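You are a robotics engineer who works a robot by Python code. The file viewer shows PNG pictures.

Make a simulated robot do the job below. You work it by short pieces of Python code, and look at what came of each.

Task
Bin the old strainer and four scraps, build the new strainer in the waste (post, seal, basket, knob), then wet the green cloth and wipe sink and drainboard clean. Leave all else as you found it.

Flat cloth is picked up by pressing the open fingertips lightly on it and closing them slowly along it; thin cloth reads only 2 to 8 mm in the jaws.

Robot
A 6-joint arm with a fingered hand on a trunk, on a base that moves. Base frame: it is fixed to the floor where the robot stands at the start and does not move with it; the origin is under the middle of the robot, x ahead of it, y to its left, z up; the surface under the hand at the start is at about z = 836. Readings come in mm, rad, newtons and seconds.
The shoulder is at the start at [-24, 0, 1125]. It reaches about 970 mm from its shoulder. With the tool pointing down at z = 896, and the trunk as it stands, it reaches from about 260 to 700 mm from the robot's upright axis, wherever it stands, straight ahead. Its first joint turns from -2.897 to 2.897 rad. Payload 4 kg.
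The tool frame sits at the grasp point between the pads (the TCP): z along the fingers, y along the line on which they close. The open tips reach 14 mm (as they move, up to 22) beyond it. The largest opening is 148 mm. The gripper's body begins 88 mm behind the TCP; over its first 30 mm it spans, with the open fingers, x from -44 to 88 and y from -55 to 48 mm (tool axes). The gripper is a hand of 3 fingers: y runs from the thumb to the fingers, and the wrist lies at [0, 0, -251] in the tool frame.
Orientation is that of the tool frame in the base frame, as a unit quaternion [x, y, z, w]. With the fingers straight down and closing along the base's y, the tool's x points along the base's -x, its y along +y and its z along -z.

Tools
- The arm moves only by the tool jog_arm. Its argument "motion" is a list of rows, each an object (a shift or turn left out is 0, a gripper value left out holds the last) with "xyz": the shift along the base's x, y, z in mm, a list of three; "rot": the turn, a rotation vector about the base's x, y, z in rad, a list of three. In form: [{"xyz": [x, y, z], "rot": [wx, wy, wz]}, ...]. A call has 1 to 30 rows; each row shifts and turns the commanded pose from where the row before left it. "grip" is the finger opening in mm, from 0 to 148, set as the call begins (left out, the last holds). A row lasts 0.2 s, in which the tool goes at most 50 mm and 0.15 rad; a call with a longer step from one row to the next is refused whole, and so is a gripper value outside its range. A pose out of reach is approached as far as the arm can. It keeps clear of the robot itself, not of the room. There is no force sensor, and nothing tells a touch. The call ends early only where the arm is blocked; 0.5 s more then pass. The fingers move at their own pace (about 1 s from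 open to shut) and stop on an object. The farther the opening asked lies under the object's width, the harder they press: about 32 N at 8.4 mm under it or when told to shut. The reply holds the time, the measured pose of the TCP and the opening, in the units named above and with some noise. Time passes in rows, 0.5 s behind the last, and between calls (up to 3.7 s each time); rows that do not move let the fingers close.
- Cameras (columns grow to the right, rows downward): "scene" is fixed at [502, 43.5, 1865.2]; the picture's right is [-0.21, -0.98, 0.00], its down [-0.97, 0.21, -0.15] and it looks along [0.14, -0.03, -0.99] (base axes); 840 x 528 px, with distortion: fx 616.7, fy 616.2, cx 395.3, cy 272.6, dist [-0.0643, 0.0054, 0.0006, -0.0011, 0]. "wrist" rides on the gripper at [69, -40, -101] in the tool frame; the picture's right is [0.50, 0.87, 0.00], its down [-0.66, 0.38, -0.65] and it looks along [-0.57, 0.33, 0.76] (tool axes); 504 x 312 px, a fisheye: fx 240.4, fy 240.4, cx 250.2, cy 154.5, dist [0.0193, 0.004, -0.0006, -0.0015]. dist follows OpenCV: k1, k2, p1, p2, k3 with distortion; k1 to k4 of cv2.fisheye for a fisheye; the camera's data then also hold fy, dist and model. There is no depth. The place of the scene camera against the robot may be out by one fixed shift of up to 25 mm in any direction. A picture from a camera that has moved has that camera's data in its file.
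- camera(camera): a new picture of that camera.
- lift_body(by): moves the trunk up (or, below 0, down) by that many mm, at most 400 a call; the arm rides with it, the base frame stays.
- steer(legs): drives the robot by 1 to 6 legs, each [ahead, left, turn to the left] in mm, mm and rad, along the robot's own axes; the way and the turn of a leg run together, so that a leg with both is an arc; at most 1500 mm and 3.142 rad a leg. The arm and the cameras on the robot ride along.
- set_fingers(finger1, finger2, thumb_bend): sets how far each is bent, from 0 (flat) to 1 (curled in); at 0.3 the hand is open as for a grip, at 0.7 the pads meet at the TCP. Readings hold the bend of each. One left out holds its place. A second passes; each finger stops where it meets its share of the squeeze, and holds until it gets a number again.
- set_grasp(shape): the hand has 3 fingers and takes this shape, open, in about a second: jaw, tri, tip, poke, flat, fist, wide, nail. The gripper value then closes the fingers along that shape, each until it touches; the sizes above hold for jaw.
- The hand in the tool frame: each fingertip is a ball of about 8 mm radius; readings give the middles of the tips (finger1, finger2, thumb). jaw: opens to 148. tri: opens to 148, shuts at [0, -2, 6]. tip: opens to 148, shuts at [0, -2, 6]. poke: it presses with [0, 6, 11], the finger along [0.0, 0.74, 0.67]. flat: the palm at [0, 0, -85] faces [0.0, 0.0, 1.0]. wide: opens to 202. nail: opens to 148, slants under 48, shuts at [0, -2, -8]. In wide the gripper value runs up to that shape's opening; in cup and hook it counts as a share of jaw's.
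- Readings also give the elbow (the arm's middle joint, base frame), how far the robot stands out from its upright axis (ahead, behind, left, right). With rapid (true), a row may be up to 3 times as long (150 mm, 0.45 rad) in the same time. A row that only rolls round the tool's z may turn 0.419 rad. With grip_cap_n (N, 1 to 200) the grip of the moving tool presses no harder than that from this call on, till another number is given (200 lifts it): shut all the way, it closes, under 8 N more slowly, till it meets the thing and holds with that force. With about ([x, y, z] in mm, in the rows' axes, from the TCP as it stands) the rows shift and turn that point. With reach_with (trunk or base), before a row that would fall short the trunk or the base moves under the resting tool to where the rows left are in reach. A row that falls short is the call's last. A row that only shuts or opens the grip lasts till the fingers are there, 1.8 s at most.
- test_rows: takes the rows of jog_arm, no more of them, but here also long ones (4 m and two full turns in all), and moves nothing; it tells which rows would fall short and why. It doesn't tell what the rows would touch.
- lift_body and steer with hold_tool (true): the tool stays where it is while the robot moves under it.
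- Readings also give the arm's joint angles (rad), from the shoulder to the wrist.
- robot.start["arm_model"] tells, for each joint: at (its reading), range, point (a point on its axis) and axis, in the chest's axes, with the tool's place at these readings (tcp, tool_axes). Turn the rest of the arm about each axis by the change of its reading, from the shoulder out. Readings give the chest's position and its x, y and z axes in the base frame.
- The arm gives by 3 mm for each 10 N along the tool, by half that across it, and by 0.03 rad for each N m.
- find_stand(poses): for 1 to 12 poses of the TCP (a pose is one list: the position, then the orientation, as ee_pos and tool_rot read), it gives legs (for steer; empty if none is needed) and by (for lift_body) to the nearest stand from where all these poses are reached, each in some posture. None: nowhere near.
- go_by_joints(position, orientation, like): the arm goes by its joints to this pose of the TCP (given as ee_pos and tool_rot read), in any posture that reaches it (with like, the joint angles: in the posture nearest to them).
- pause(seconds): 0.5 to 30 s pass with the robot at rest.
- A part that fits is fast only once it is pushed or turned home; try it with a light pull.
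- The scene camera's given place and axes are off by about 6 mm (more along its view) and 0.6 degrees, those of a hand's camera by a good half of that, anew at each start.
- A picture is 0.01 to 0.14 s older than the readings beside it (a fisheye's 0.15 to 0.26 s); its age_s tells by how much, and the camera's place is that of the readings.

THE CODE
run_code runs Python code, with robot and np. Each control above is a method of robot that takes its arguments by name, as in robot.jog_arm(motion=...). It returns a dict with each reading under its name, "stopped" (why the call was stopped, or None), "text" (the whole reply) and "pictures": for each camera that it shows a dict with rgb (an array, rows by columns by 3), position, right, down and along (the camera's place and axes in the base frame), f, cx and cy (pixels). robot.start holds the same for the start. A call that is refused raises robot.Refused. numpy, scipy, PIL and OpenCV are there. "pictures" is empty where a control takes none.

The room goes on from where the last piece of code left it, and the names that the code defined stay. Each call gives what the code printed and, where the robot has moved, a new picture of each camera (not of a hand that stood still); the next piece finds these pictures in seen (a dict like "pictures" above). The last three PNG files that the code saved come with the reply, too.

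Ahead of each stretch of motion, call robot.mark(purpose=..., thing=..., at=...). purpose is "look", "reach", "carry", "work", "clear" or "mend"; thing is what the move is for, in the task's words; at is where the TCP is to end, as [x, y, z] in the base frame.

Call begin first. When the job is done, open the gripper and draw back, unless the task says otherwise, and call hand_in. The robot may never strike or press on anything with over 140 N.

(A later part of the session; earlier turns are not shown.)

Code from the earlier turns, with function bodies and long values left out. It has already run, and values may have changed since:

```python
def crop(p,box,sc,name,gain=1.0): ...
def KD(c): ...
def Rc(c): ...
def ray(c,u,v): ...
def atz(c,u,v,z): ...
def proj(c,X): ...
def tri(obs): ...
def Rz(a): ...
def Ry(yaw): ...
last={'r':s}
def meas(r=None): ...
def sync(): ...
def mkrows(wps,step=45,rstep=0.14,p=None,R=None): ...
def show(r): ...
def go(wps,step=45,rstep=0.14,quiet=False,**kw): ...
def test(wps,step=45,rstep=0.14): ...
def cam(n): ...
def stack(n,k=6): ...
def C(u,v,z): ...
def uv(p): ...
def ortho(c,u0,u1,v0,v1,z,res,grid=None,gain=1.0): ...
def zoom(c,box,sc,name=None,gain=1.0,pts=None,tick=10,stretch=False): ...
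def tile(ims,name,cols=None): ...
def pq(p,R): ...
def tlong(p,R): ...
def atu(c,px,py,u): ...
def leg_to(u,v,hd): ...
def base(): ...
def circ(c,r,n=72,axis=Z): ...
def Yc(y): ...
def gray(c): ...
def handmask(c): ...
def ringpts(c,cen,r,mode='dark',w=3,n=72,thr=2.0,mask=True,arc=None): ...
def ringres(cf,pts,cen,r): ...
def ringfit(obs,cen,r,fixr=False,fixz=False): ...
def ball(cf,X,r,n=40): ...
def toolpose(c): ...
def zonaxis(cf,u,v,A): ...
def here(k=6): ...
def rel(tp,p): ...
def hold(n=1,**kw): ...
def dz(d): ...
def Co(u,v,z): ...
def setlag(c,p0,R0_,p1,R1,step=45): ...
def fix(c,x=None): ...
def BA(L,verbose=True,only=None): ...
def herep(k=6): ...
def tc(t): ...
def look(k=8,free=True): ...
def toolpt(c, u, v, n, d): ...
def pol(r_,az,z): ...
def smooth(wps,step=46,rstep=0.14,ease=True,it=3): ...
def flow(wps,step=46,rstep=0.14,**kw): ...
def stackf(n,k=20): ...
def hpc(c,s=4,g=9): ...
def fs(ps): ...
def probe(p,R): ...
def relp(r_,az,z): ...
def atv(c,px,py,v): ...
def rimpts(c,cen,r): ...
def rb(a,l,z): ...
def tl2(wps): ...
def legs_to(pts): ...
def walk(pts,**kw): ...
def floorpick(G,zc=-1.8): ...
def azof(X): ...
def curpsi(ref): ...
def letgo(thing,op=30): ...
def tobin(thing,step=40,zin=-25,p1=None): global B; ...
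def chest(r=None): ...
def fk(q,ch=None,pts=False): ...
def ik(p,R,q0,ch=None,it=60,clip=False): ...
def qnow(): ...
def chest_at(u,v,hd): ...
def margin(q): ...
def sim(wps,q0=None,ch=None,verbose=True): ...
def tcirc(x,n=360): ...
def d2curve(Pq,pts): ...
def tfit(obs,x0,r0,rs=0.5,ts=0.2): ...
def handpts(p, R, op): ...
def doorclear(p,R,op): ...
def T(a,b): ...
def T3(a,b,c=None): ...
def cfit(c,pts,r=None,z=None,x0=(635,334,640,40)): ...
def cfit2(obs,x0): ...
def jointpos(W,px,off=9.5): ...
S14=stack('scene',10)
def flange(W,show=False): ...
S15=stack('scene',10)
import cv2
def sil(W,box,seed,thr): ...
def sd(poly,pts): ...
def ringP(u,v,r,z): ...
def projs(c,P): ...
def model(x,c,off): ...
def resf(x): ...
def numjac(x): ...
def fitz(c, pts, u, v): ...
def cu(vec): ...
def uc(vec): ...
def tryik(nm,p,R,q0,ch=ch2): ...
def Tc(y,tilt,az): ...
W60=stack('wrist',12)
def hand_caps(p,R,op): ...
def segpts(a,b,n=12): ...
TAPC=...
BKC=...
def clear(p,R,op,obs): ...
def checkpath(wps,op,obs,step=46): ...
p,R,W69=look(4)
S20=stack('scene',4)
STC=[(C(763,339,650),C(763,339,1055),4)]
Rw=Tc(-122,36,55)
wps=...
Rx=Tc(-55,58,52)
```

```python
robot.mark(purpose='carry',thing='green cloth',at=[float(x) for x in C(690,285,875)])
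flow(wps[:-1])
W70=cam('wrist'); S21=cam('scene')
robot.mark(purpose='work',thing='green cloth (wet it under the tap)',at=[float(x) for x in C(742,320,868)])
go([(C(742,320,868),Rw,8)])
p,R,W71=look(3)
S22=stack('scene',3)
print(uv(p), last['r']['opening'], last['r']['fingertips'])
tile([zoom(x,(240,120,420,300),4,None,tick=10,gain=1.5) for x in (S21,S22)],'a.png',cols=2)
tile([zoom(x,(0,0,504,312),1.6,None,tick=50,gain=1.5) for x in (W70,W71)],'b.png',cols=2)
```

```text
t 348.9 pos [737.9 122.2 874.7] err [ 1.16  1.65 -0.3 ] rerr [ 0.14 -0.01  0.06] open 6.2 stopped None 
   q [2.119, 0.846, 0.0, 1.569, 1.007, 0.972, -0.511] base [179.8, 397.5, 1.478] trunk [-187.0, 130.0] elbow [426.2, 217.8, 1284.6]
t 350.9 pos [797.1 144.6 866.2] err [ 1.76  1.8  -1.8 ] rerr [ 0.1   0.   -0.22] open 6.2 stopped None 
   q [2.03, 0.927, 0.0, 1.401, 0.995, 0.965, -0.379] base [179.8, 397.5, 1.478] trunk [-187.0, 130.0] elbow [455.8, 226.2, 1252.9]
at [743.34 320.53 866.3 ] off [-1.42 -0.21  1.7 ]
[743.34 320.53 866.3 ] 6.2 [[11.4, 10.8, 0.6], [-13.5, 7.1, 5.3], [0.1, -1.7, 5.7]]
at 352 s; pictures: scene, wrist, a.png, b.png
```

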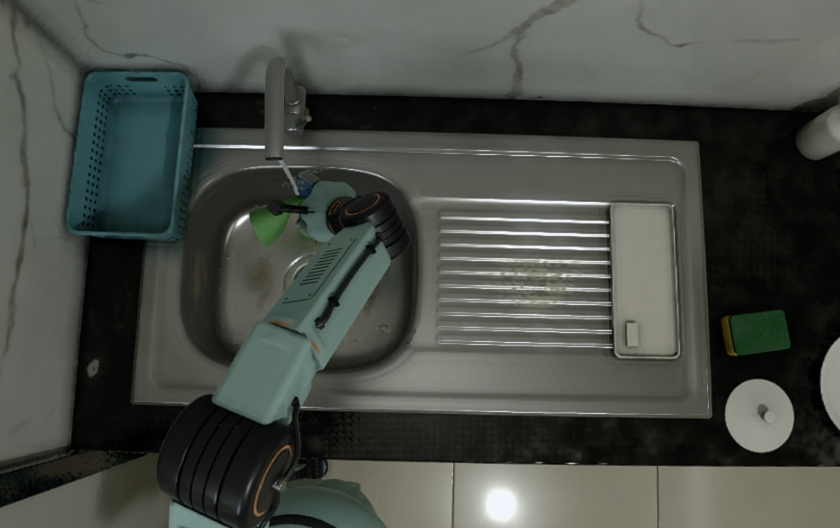

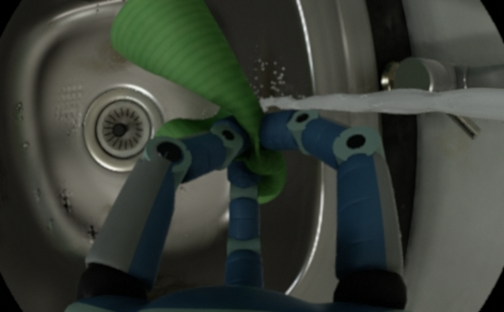

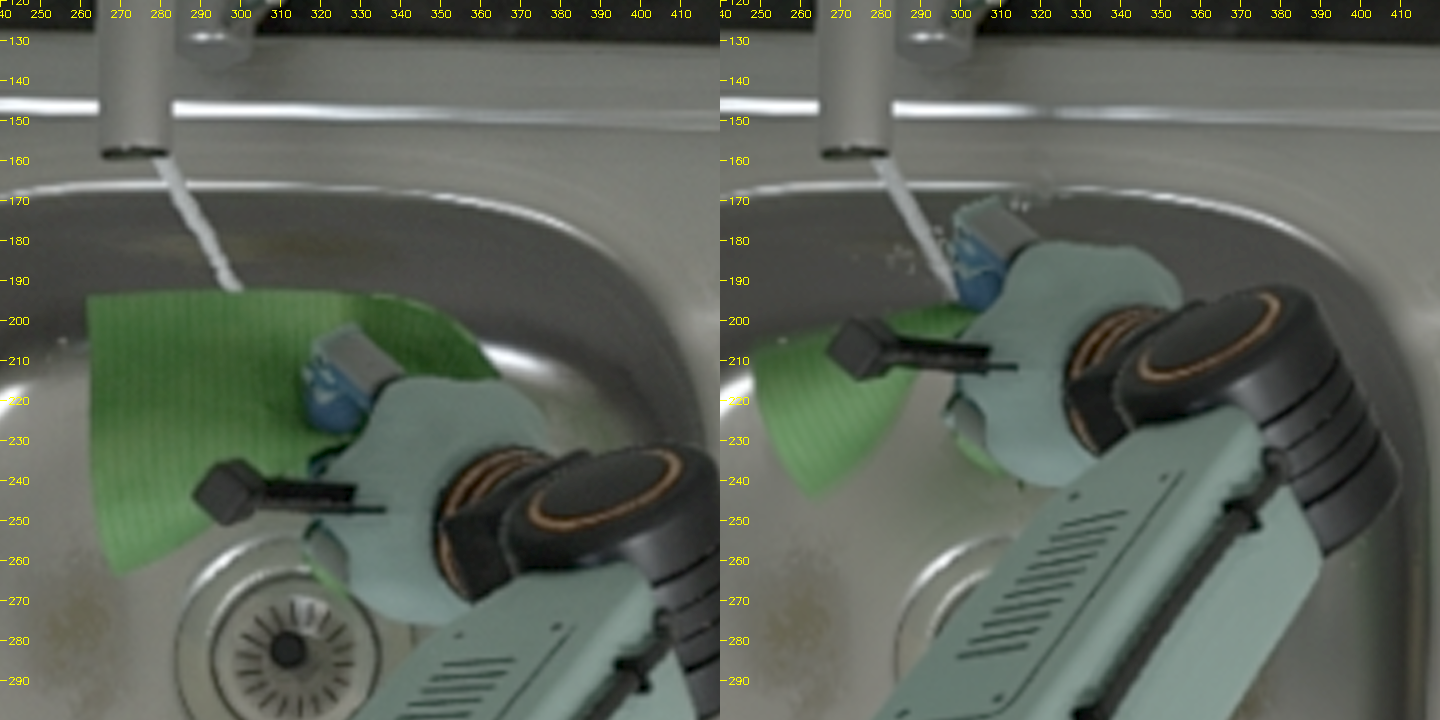

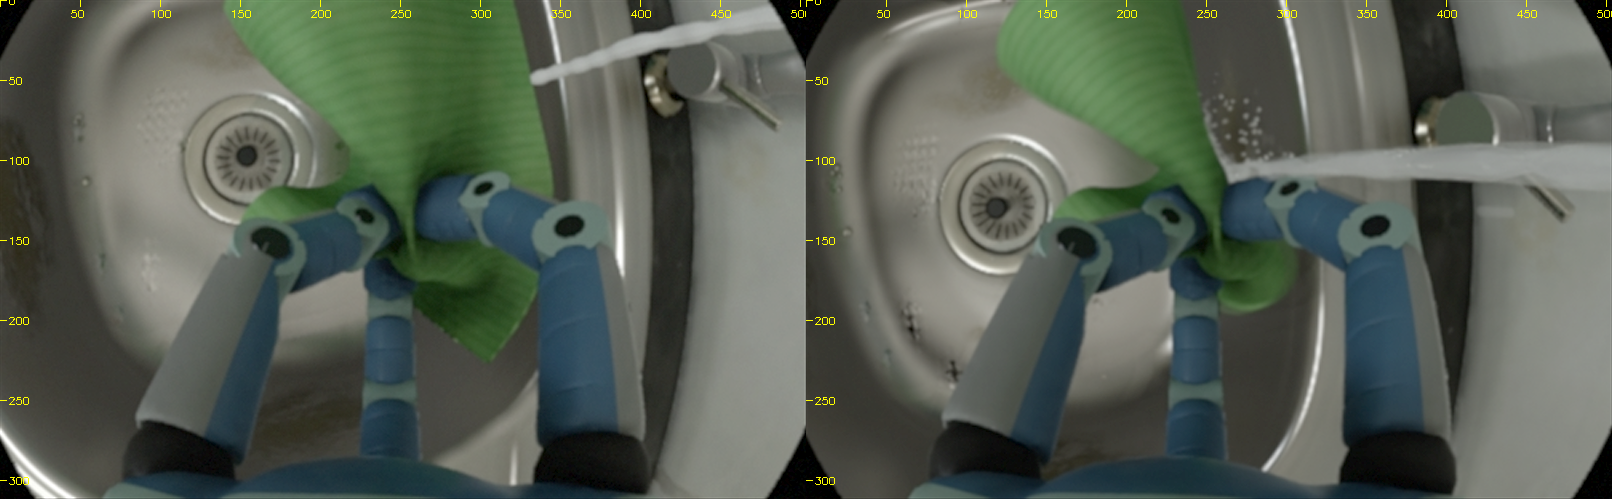

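```python
r=robot.pause(seconds=3); last['r']=r
W72=stack('wrist',3); S23=stack('scene',3)
def mc(W,b): return W['rgb'][b[1]:b[3],b[0]:b[2]].reshape(-1,3).mean(0)
for W in (W70,W71,W72): print(mc(W,(170,20,210,50)),mc(W,(225,80,245,100)),'ref',mc(W,(340,180,360,240)),mc(W,(440,200,470,240)))
for S in (S21,S22,S23): print(mc(S,(262,215,272,232)),'ref',mc(S,(200,385,300,400)))
print(uv(np.array(W72['position'])))
tile([zoom(x,(100,0,360,230),3.3,None,tick=20,gain=1.3) for x in (W71,W72)],'a.png',cols=2)
```

```text
[ 65.98 103.85  56.26] [48.93 84.47 39.22] ref [18.53 38.47 52.91] [ 99.04 102.18  93.97]
[55.95 90.77 45.5 ] [37.6  69.59 29.36] ref [17.5  36.67 50.09] [ 99.89 103.04  94.84]
[51.1  85.25 41.05] [34.45 65.15 26.52] ref [18.61 38.55 52.37] [104.01 107.3   98.81]
[38.46 64.16 30.77] ref [83.01 93.91 85.64]
[ 62.77 100.55  56.03] ref [ 85.74 103.77  95.69]
[ 62.84 100.4   55.85] ref [ 85.77 103.75  95.68]
[704.66 341.16 987.3 ]
at 359 s; pictures: scene, wrist, a.png
```

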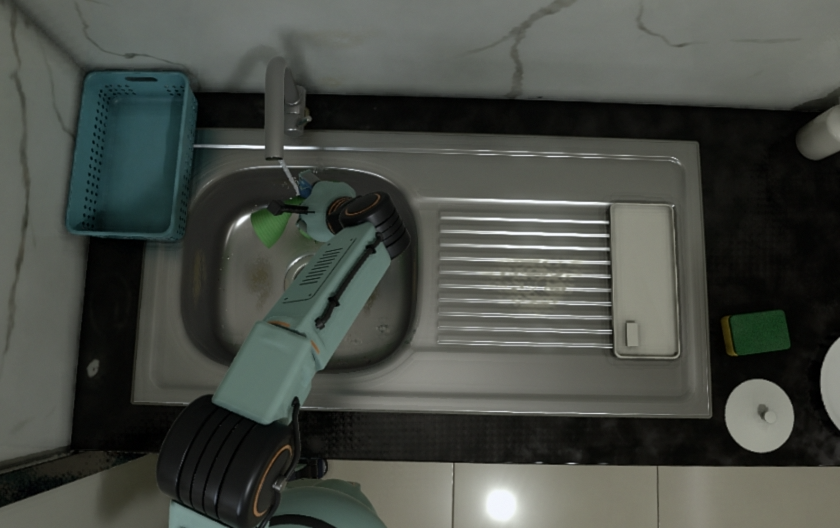

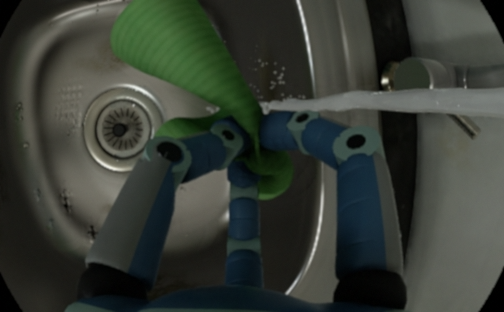

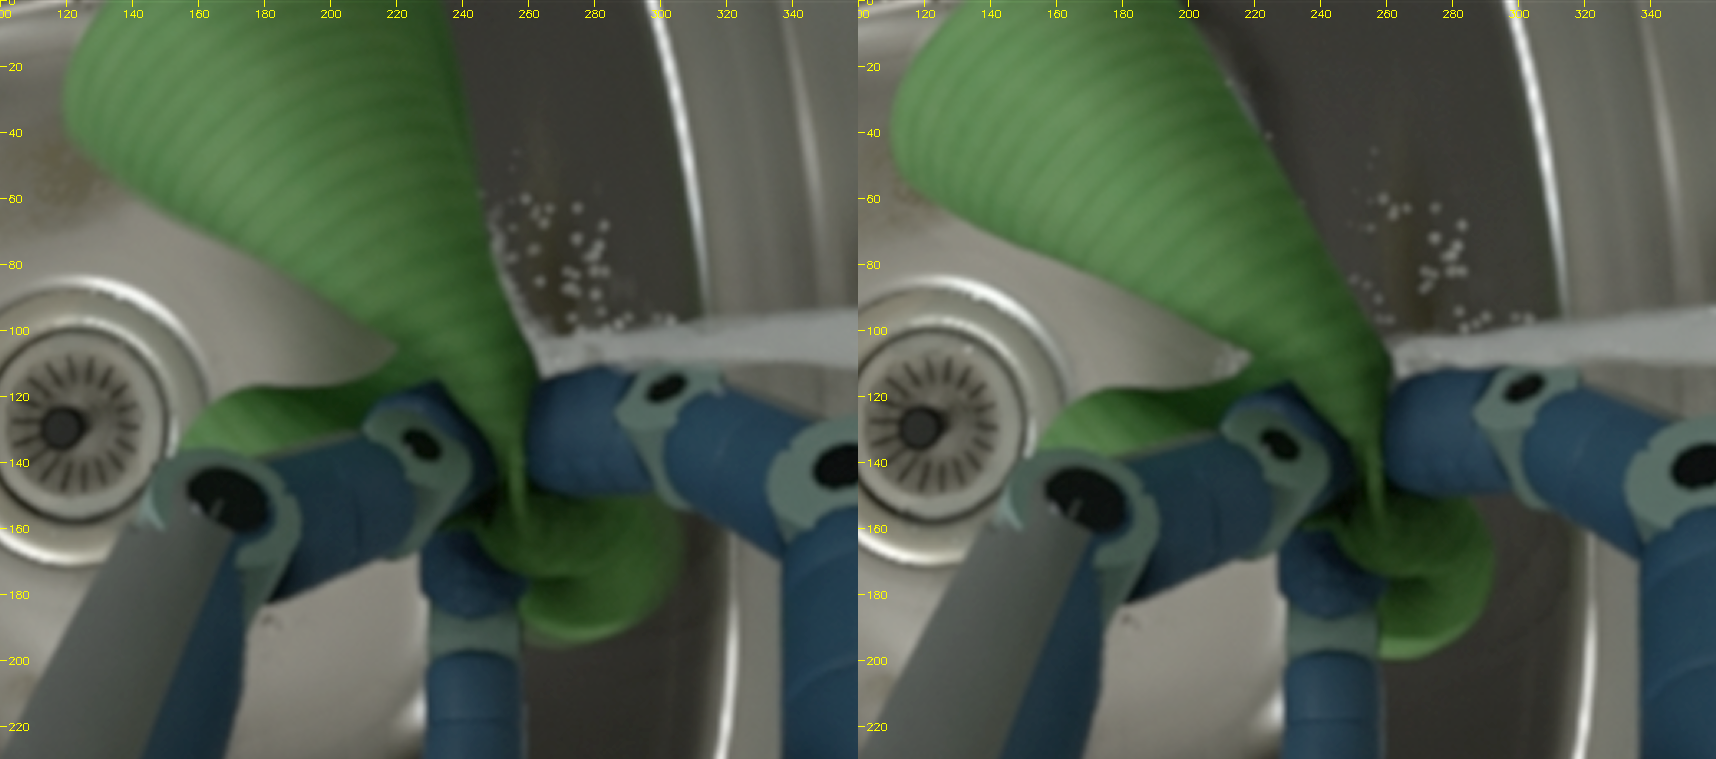

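```python
robot.mark(purpose='reach',thing='tap lever',at=[float(x) for x in C(855,295,938)])
Rx=Tc(-60,56,52)
wps=[(C(738,275,890),Tc(-100,42,54),20),(C(760,245,935),Tc(-72,52,52),25)]
flow(wps)
p,R,W73=look(3)
S24=stack('scene',3)
print(uv(p), last['r']['opening'], last['r']['fingertips'])
zoom(S24,(240,80,420,300),4.5,'a.png',tick=10,gain=1.5)
zoom(W73,(0,0,504,312),2.4,'b.png',tick=20,gain=1.3)
```

```text
t 360.7 pos [797.5  65.4 934. ] err [ 1.69 -0.27 -1.  ] rerr [-0.16  0.1  -0.1 ] open 6.2 stopped None 
   q [2.21, 0.995, 0.0, 1.257, 1.182, 1.19, -1.407] base [179.8, 397.5, 1.478] trunk [-187.0, 130.0] elbow [428.3, 171.1, 1240.9]
at [761.87 244.59 934.07] off [-1.73  0.82  0.93]
[761.87 244.59 934.07] 6.2 [[8.9, 12.2, 1.6], [-14.4, 6.4, 5.5], [-0.2, -1.3, 5.1]]
at 361 s; pictures: scene, wrist, a.png, b.png
```

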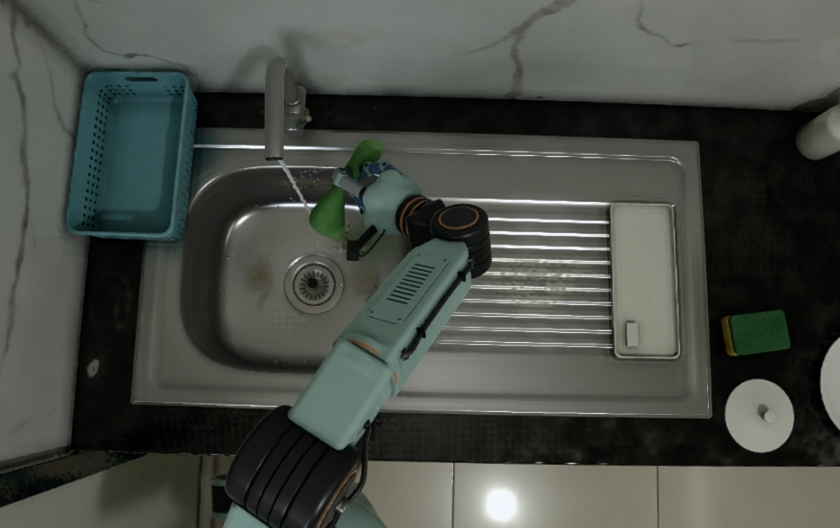

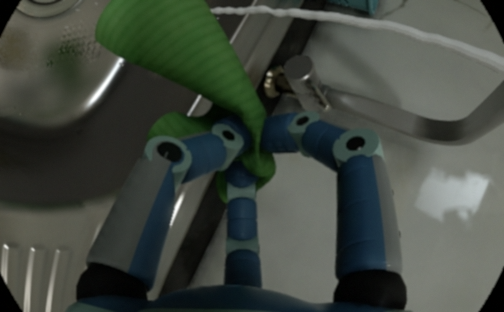

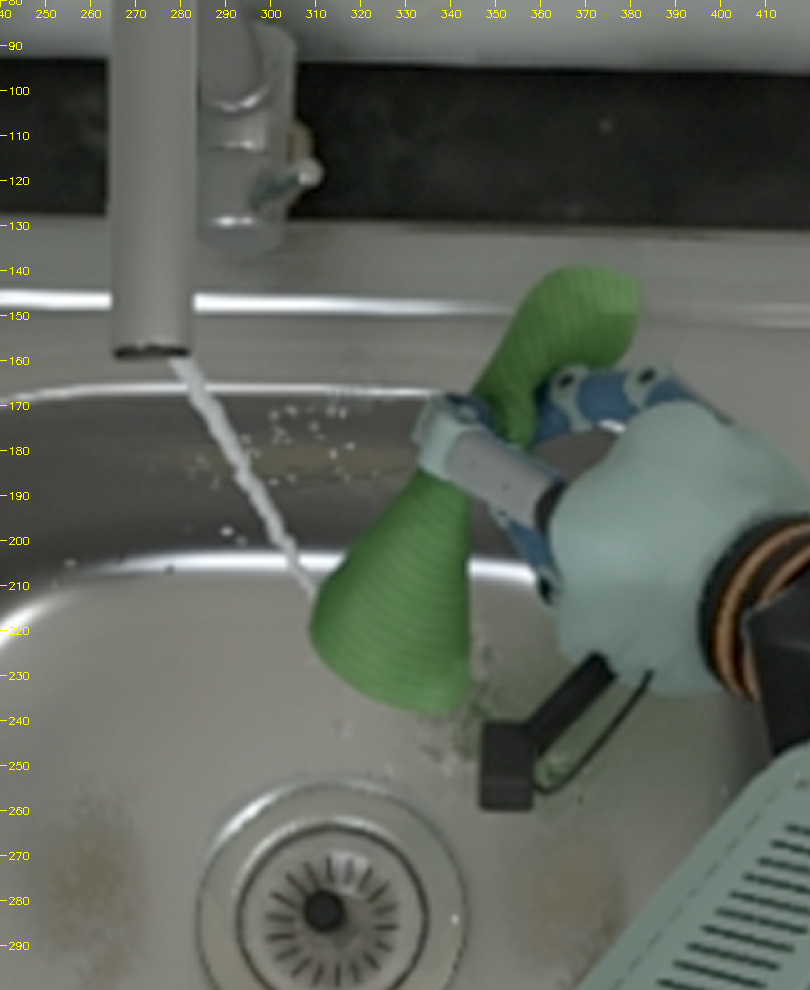

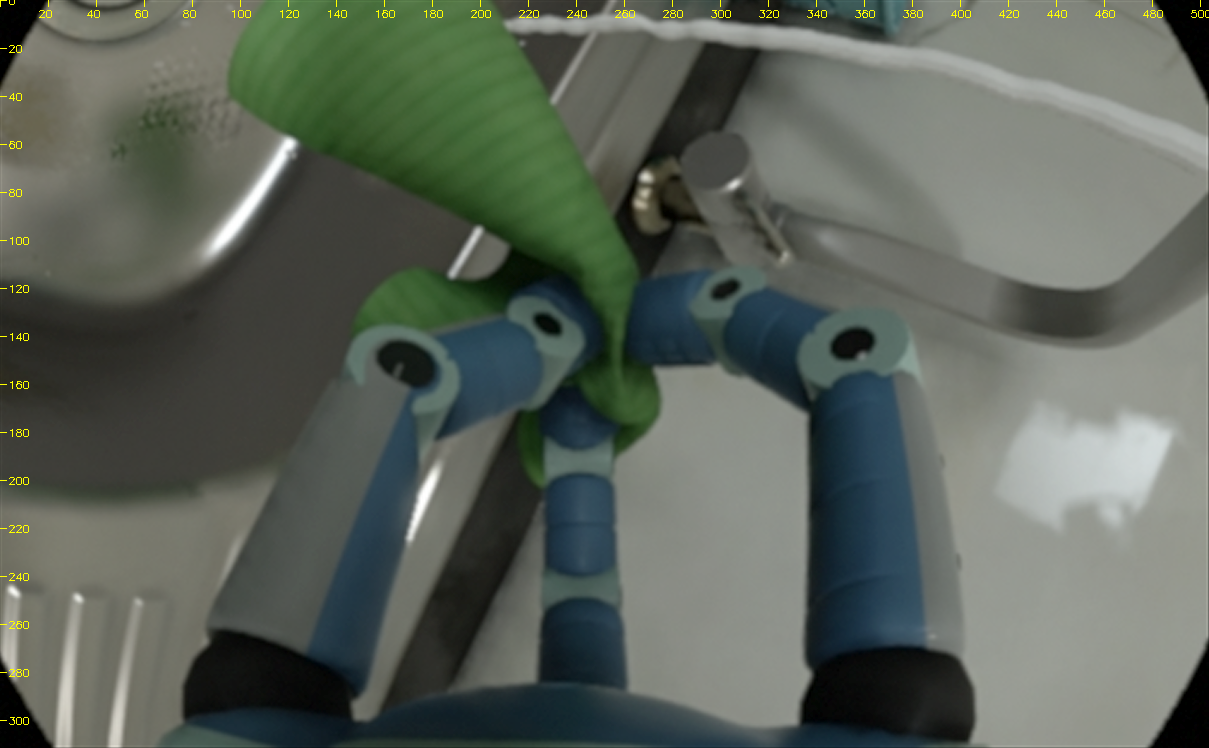

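```python
w=fix(W73); s=fix(S24)
print(uv(tri([(w,327,107.5),(s,308.7,118)])[0]),uv(tri([(w,298,66.5),(s,292.5,133.5)])[0]))
f1=np.array(last['r']['fingertips'][0])
def F1(u,v,z): return C(u,v,z)-Rx@f1
for q in [(860,296,921),(860,310,922),(860,324,929),(860,336,932)]:
    p_=F1(*q); print(uv(p_),[uv(p_+Rx@np.array(t)) for t in last['r']['fingertips'][1:]],clear(p_,Rx,14,TAPC),clear(p_,Rx,14,STC))
wps=[(F1(845,285,925),Rx,30),(F1(860,298,921),Rx,14),(F1(860,310,922),Rx,7),(F1(860,324,929),Rx,6),(F1(860,335,932),Rx,4)]
sim(wps)
```

```text
[859.81 314.42 937.19] [850.03 345.41 895.52]
[857.04 286.23 909.75] [array([872.45, 280.37, 907.12]), array([858.97, 289.19, 905.84])] (np.float64(24.0), (3, 4)) (np.float64(50.7), (10, 0))
[857.04 300.23 910.75] [array([872.45, 294.37, 908.12]), array([858.97, 303.19, 906.84])] (np.float64(13.6), (3, 4)) (np.float64(37.5), (10, 0))
[857.04 314.23 917.75] [array([872.45, 308.37, 915.12]), array([858.97, 317.19, 913.84])] (np.float64(8.3), (0, 4)) (np.float64(25.0), (10, 0))
[857.04 326.23 920.75] [array([872.45, 320.37, 918.12]), array([858.97, 329.19, 916.84])] (np.float64(1.0), (0, 4)) (np.float64(14.4), (10, 0))
rows 13 maxerr 0.0 min margin [0.65, 0.81, 0.78, 1.59, 0.81, 1.53] max dq [0.03, 0.09, 0.15, 0.03, 0.01, 0.04] end [2.05, 1.17, 0.0, 0.93, 1.27, 1.14, -1.44]
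at 361 s; pictures: none, as the robot has not moved
```

```python
wps=[(F1(845,285,927),Rx,30),(F1(859,297,922),Rx,14)]
go(wps,quiet=True)
robot.mark(purpose='work',thing='tap lever',at=[float(x) for x in F1(860,335,937)])
go([(F1(859,310,924),Rx,7),(F1(859,324,933),Rx,6),(F1(859,334,937),Rx,4)])
p,R,W74=look(4,free=False)
S25=stack('scene',4)
print(uv(p), last['r']['opening'], last['r']['fingertips'], uv(p+R@np.array(last['r']['fingertips'][0])))
zoom(S25,(240,60,400,240),5,'a.png',tick=10,gain=1.5)
zoom(W74,(200,30,420,200),5,'b.png',tick=10,gain=1.4)
```

```text
t 364.5 pos [907.3 120.4 924.9] err [-0.06 -0.58 -0.85] rerr [ 0.14 -0.23 -0.27] open 6.2 stopped None 
   q [2.053, 1.169, 0.0, 0.93, 1.271, 1.141, -1.443] base [179.8, 397.5, 1.478] trunk [-187.0, 130.0] elbow [477.8, 186.3, 1176.1]
at [856.32 323.83 924.37] off [-1.73  0.82  0.93]
[856.32 323.83 924.37] 6.2 [[9.0, 12.7, -0.2], [-14.5, 5.4, 4.7], [0.0, 0.1, 5.2]] [858.62 332.57 937.05]
at 365 s; pictures: scene, wrist, a.png, b.png
```

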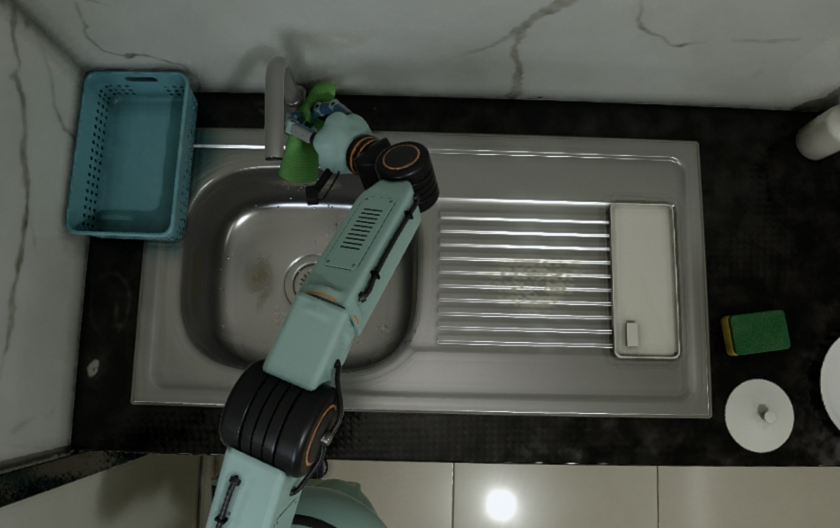

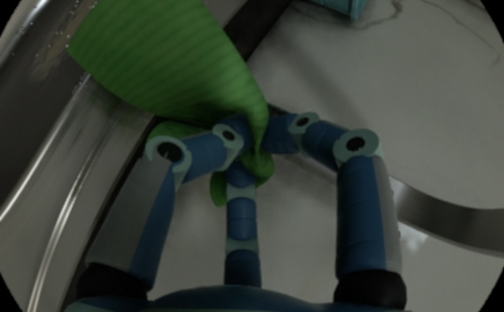

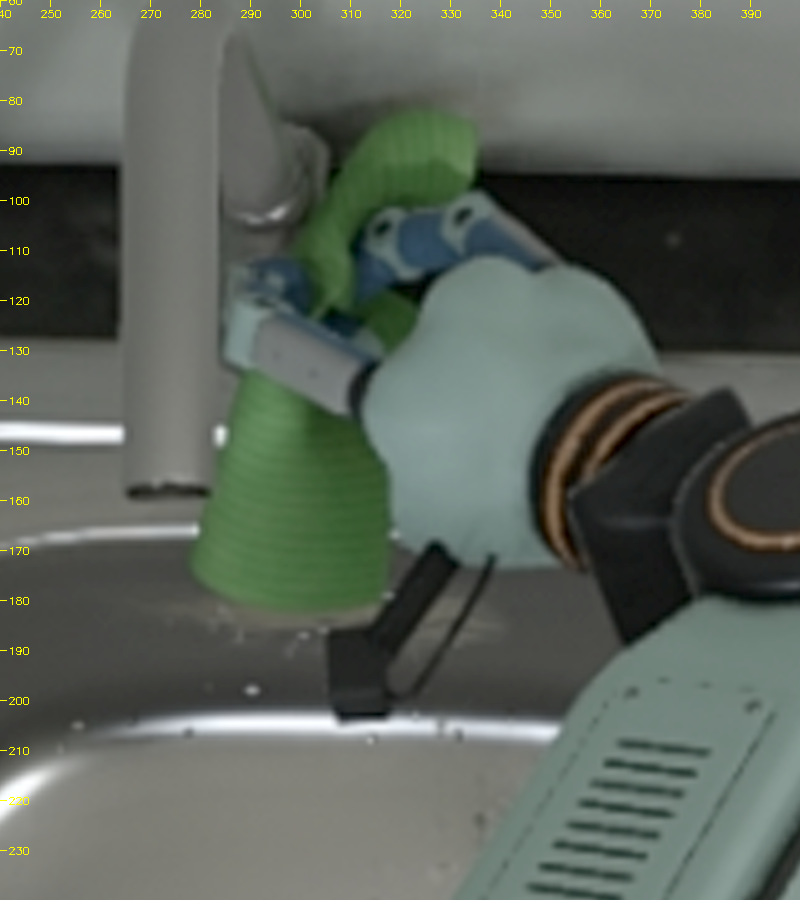

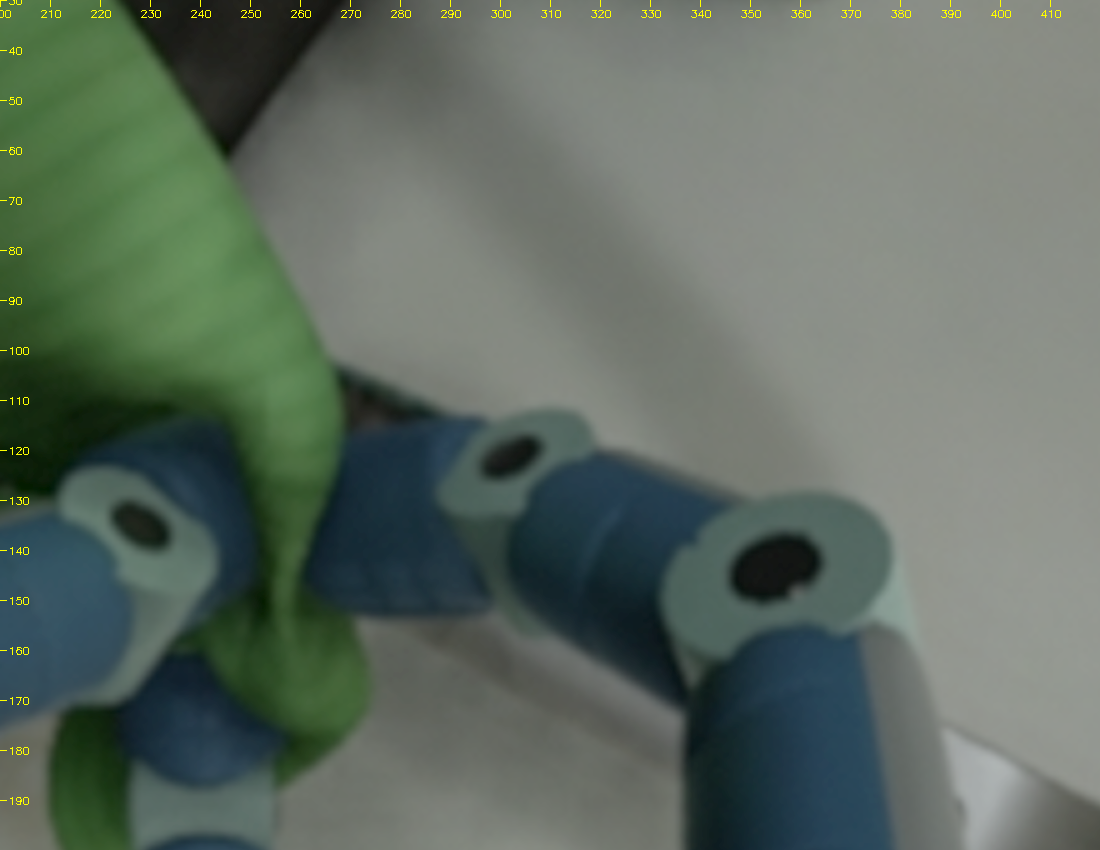

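```python
def enh(W,box,sc,gain=1.6,sat=3.0,tick=20):
    a=W['rgb'].astype(float); g=a.mean(2,keepdims=True)
    # remove the cast by the median chroma
    x0,y0,x1,y1=box
    ch=a/(g+3); m=np.median(ch[y0:y1,x0:x1].reshape(-1,3),0)
    b=g*(1+(ch-m)*sat)
    V_=dict(W); V_['rgb']=np.clip(b,0,255).astype(np.uint8)
    return zoom(V_,box,sc,None,gain=gain,tick=tick)
tile([enh(S15,(170,150,440,390),4.2)],'a.png')
tile([enh(S14,(420,185,630,365),5)],'b.png')
tile([enh(W60,(0,0,504,312),2.6,gain=1.8)],'c.png')
```

```text
at 365 s; pictures: a.png, b.png, c.png
```

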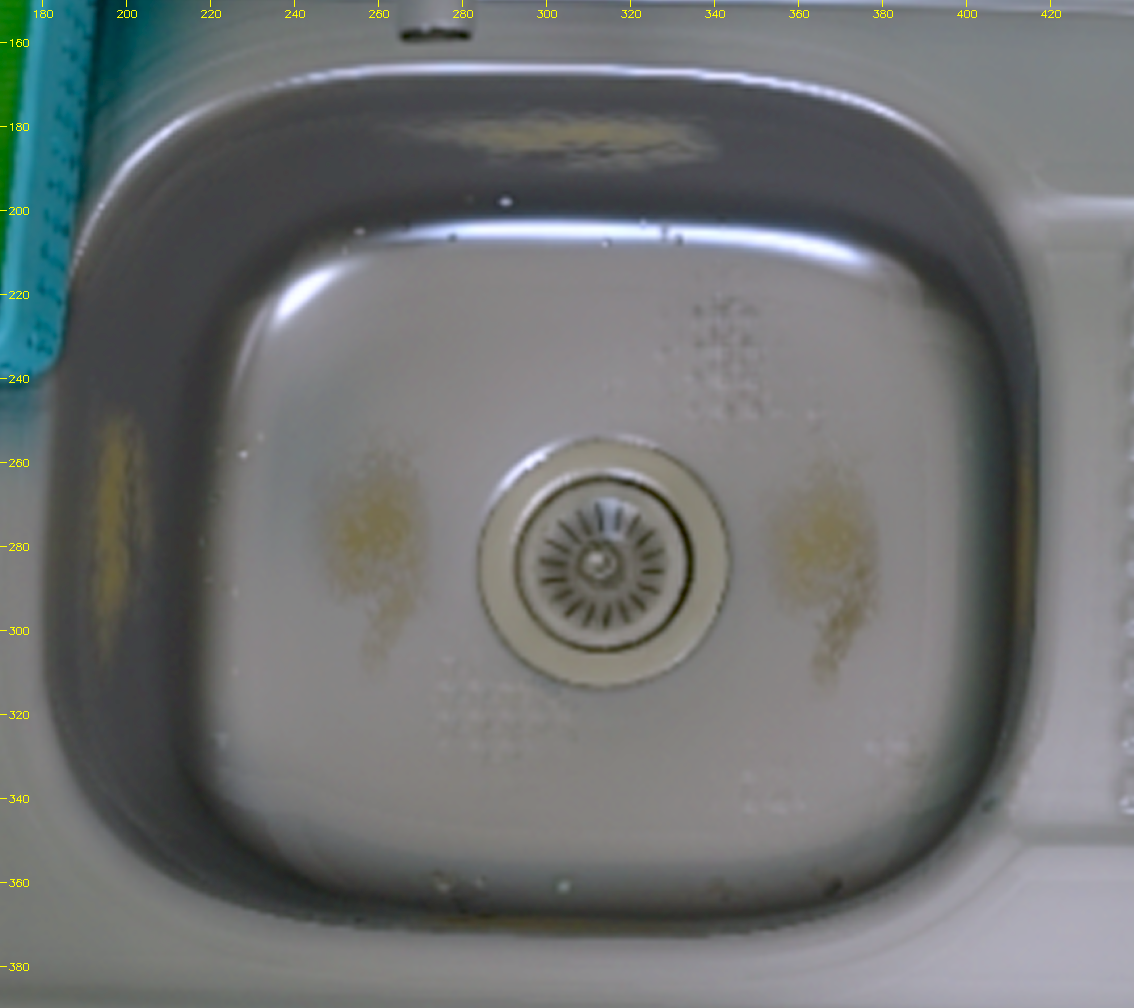

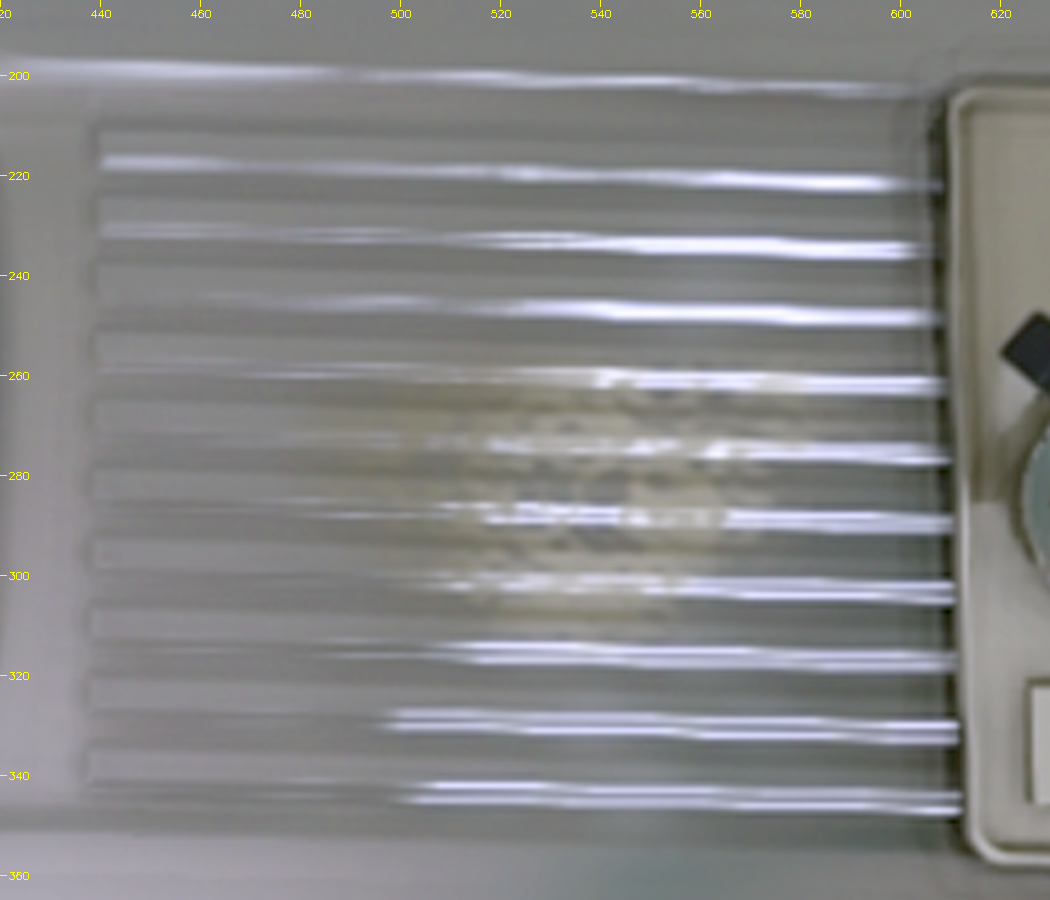

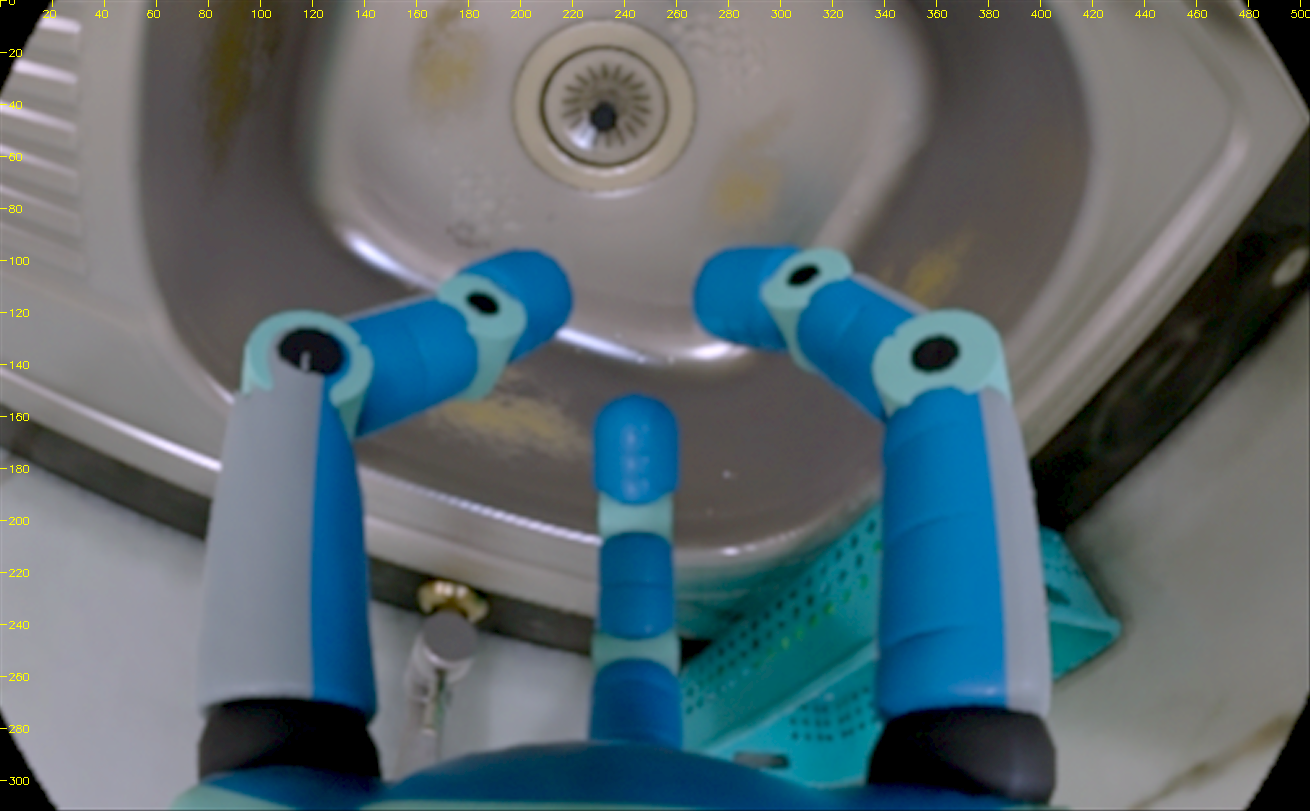

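```python
CU,CV=640.,334.
def wallgrid(name,d,slope,s0=-130,s1=130,z0=660,z1=836,res=2.):
    ss=np.arange(s0,s1,res); zz=np.arange(z1,z0,-res)
    Sg,Zg=np.meshgrid(ss,zz); D=d+slope*(Zg-750)
    if name=='back': u,v=D,CV-Sg
    if name=='front': u,v=D,CV+Sg
    if name=='left': u,v=CU+Sg,D
    if name=='right': u,v=CU-Sg,D
    o=C(0,0,0); return o+u[...,None]*cu([1,0,0])+v[...,None]*cu([0,1,0])+Zg[...,None]*np.array([0,0,1.])
def sample(W,P,img=None):
    c=fix(W); q=projs(c,P.reshape(-1,3)).reshape(P.shape[0],P.shape[1],2).astype(np.float32)
    im=W['rgb'] if img is None else img
    front=((P-np.array(c['position']))@np.array(c['along']))>0
    out=cv2.remap(im,q[...,0],q[...,1],cv2.INTER_LINEAR,borderValue=0); out[~front]=0
    return out
def satim(W,gain=2.0,sat=2.5):
    a=cv2.GaussianBlur(W['rgb'].astype(np.float32),(0,0),0.6); g=a.mean(2,keepdims=True); ch=a/(g+3); m=np.median(ch.reshape(-1,3),0)
    b=g*(1+(ch-m)*sat); b=255*(np.clip(b*gain,0,255)/255)**0.8
    return b.astype(np.uint8)
WN=[k for k,v_ in globals().items() if isinstance(v_,dict) and 'rgb' in v_ and k[0]=='W' and k[1:].isdigit()]
WN=sorted(WN,key=lambda k:int(k[1:]))
guess={'back':(803,0.1),'front':(477,-0.1),'left':(520,0.1),'right':(148,-0.1)}
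import time; t0=time.time()
vis={}
for nm,(d,sl) in guess.items():
    P=wallgrid(nm,d,sl,-60,61,720,781,20); lst=[]
    for k in WN:
        W=globals()[k]
        try:
            c=fix(W); q=projs(c,P.reshape(-1,3)); ok=(q[:,0]>10)&(q[:,0]<494)&(q[:,1]>2)&(q[:,1]<290)&((P.reshape(-1,3)-np.array(c['position']))@np.array(c['along'])>0)
            dist=np.linalg.norm(P.reshape(-1,3).mean(0)-np.array(c['position']))
            if ok.mean()>0.6 and dist<520: lst.append((k,int(dist)))
        except Exception as e: pass
    vis[nm]=lst; print(nm,lst)
print(time.time()-t0)
```

```text
back [('W7', 269), ('W36', 211), ('W60', 399), ('W65', 372), ('W66', 339), ('W67', 341), ('W68', 340), ('W69', 408), ('W70', 288), ('W71', 255), ('W72', 255), ('W73', 309), ('W74', 234)]
front [('W2', 491), ('W45', 203), ('W54', 217), ('W59', 223), ('W65', 518), ('W66', 502), ('W67', 503), ('W68', 503)]
left [('W6', 514), ('W60', 375), ('W65', 337), ('W66', 308), ('W67', 309), ('W68', 309), ('W69', 376)]
right [('W6', 380), ('W7', 312), ('W60', 354), ('W61', 433), ('W70', 290)]
0.11515474319458008
at 365 s; pictures: none, as the robot has not moved
```

```python
from PIL import Image, ImageDraw
def wallim(nm,k,d,sl,gain=2.0,sc=1.5):
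    W=globals()[k] if isinstance(k,str) else k
    im=sample(W,wallgrid(nm,d,sl,res=1.),satim(W,gain))
    im=Image.fromarray(cv2.resize(im,None,fx=sc,fy=sc)); dr=ImageDraw.Draw(im)
    for s_ in range(-100,101,50):
        x=(s_+130)*sc; dr.line([(x,0),(x,6)],fill=(255,255,0))
        val={'back':CV-s_,'front':CV+s_,'left':CU+s_,'right':CU-s_}[nm]; dr.text((x+2,6),str(int(val)),fill=(255,255,0))
    for z in range(680,830,20):
        y=(836-z)*sc; dr.line([(0,y),(6,y)],fill=(255,255,0)); dr.text((8,y-5),str(z),fill=(255,255,0))
    dr.text((im.width-90,im.height-12),nm+' '+(k if isinstance(k,str) else ''),fill=(255,0,0))
    return im
ims=[]
for nm,ks in [('back',['S15','W60','W7','W36']),('left',['S15','W60','W6','W54']),('right',['S15','W60','W6','W70']),('front',['W45','W54','W59','W71'])]:
    for k in ks: ims.append(wallim(nm,k,*guess[nm]))
tile(ims,'a.png',cols=4)
```

```text
Traceback (most recent call last):
  File "code169", line 16, in <module>
    tile(ims,'a.png',cols=4)
    ~~~~^^^^^^^^^^^^^^^^^^^^
  File "code10", line 21, in tile
    cols=cols or len(ims); h=max(i.shape[0] for i in ims); w=max(i.shape[1] for i in ims)
                             ~~~^^^^^^^^^^^^^^^^^^^^^^^^^
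  File "code10", line 21, in <genexpr>
    cols=cols or len(ims); h=max(i.shape[0] for i in ims); w=max(i.shape[1] for i in ims)
                                 ^^^^^^^
AttributeError: 'Image' object has no attribute 'shape'. Did you mean: 'save'?
at 365 s; pictures: none, as the robot has not moved
```

```python
tile([np.array(i) for i in ims],'a.png',cols=4)
```

```text
at 365 s; pictures: a.png
```

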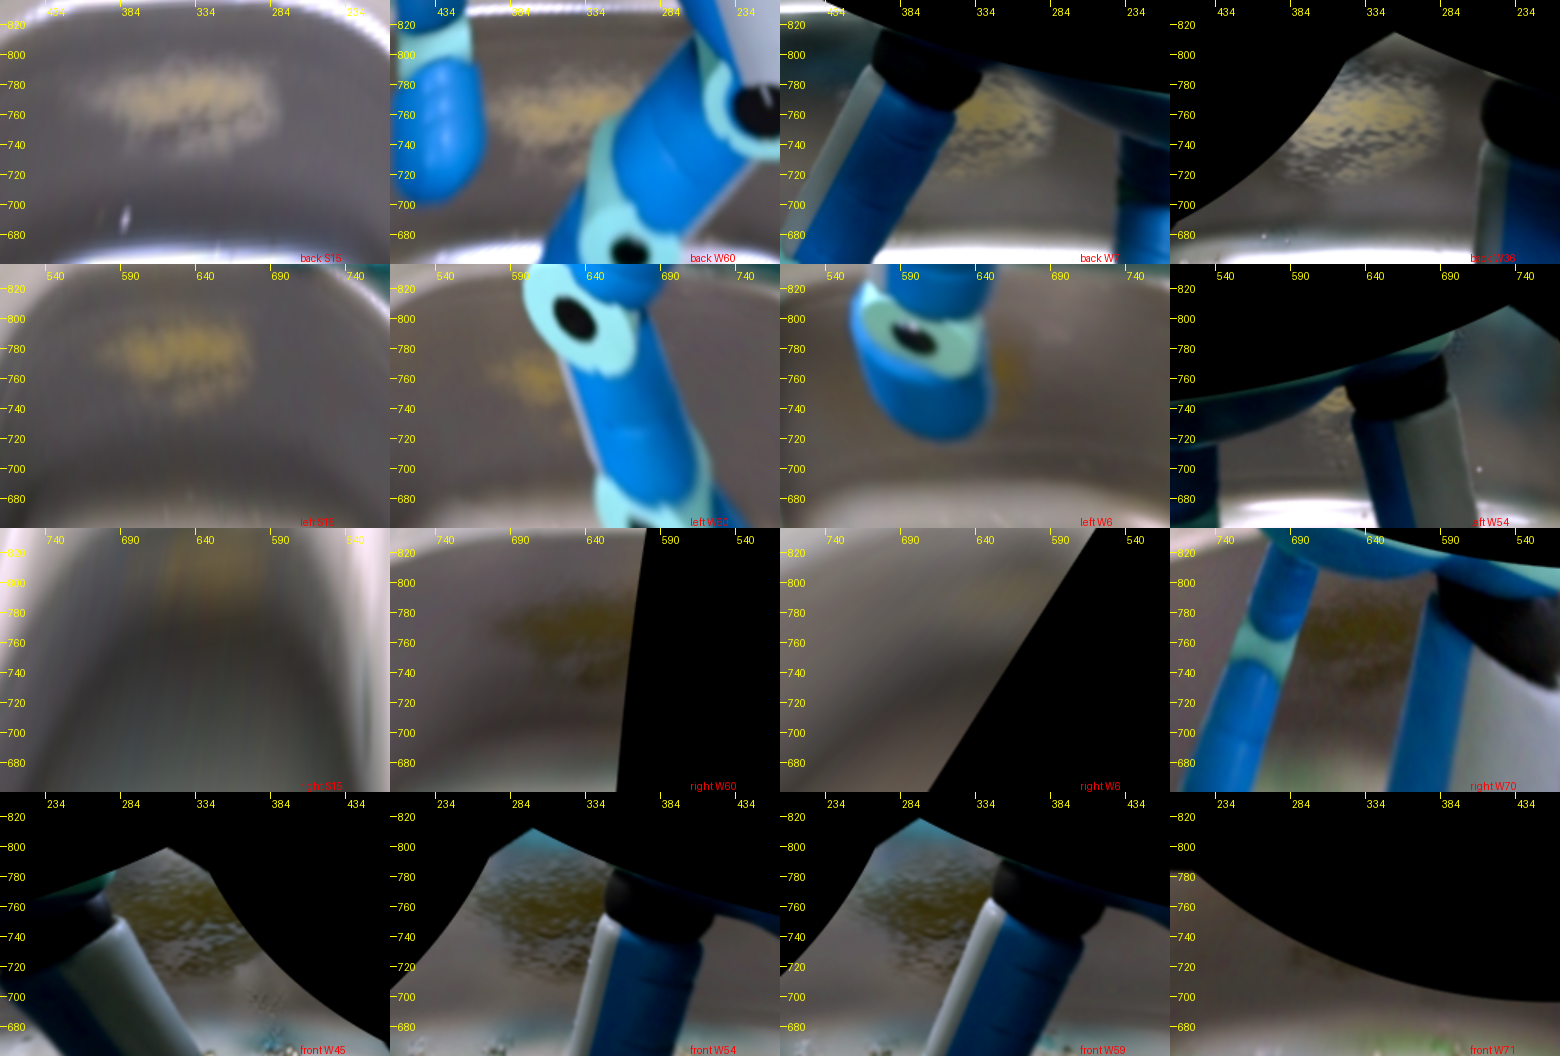

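```python
s=fix(S15)
im=ortho(s,430,850,100,570,832,0.45,grid=50,gain=1.6)
print(type(im), getattr(im,'shape',None))
Image.fromarray(np.asarray(im)).save('a.png')
w=fix(W60)
im=ortho(w,430,850,100,570,832,0.45,grid=50,gain=1.8)
Image.fromarray(np.asarray(im)).save('b.png')
```

```text
<class 'numpy.ndarray'> (934, 1045, 3)
at 365 s; pictures: a.png, b.png
```

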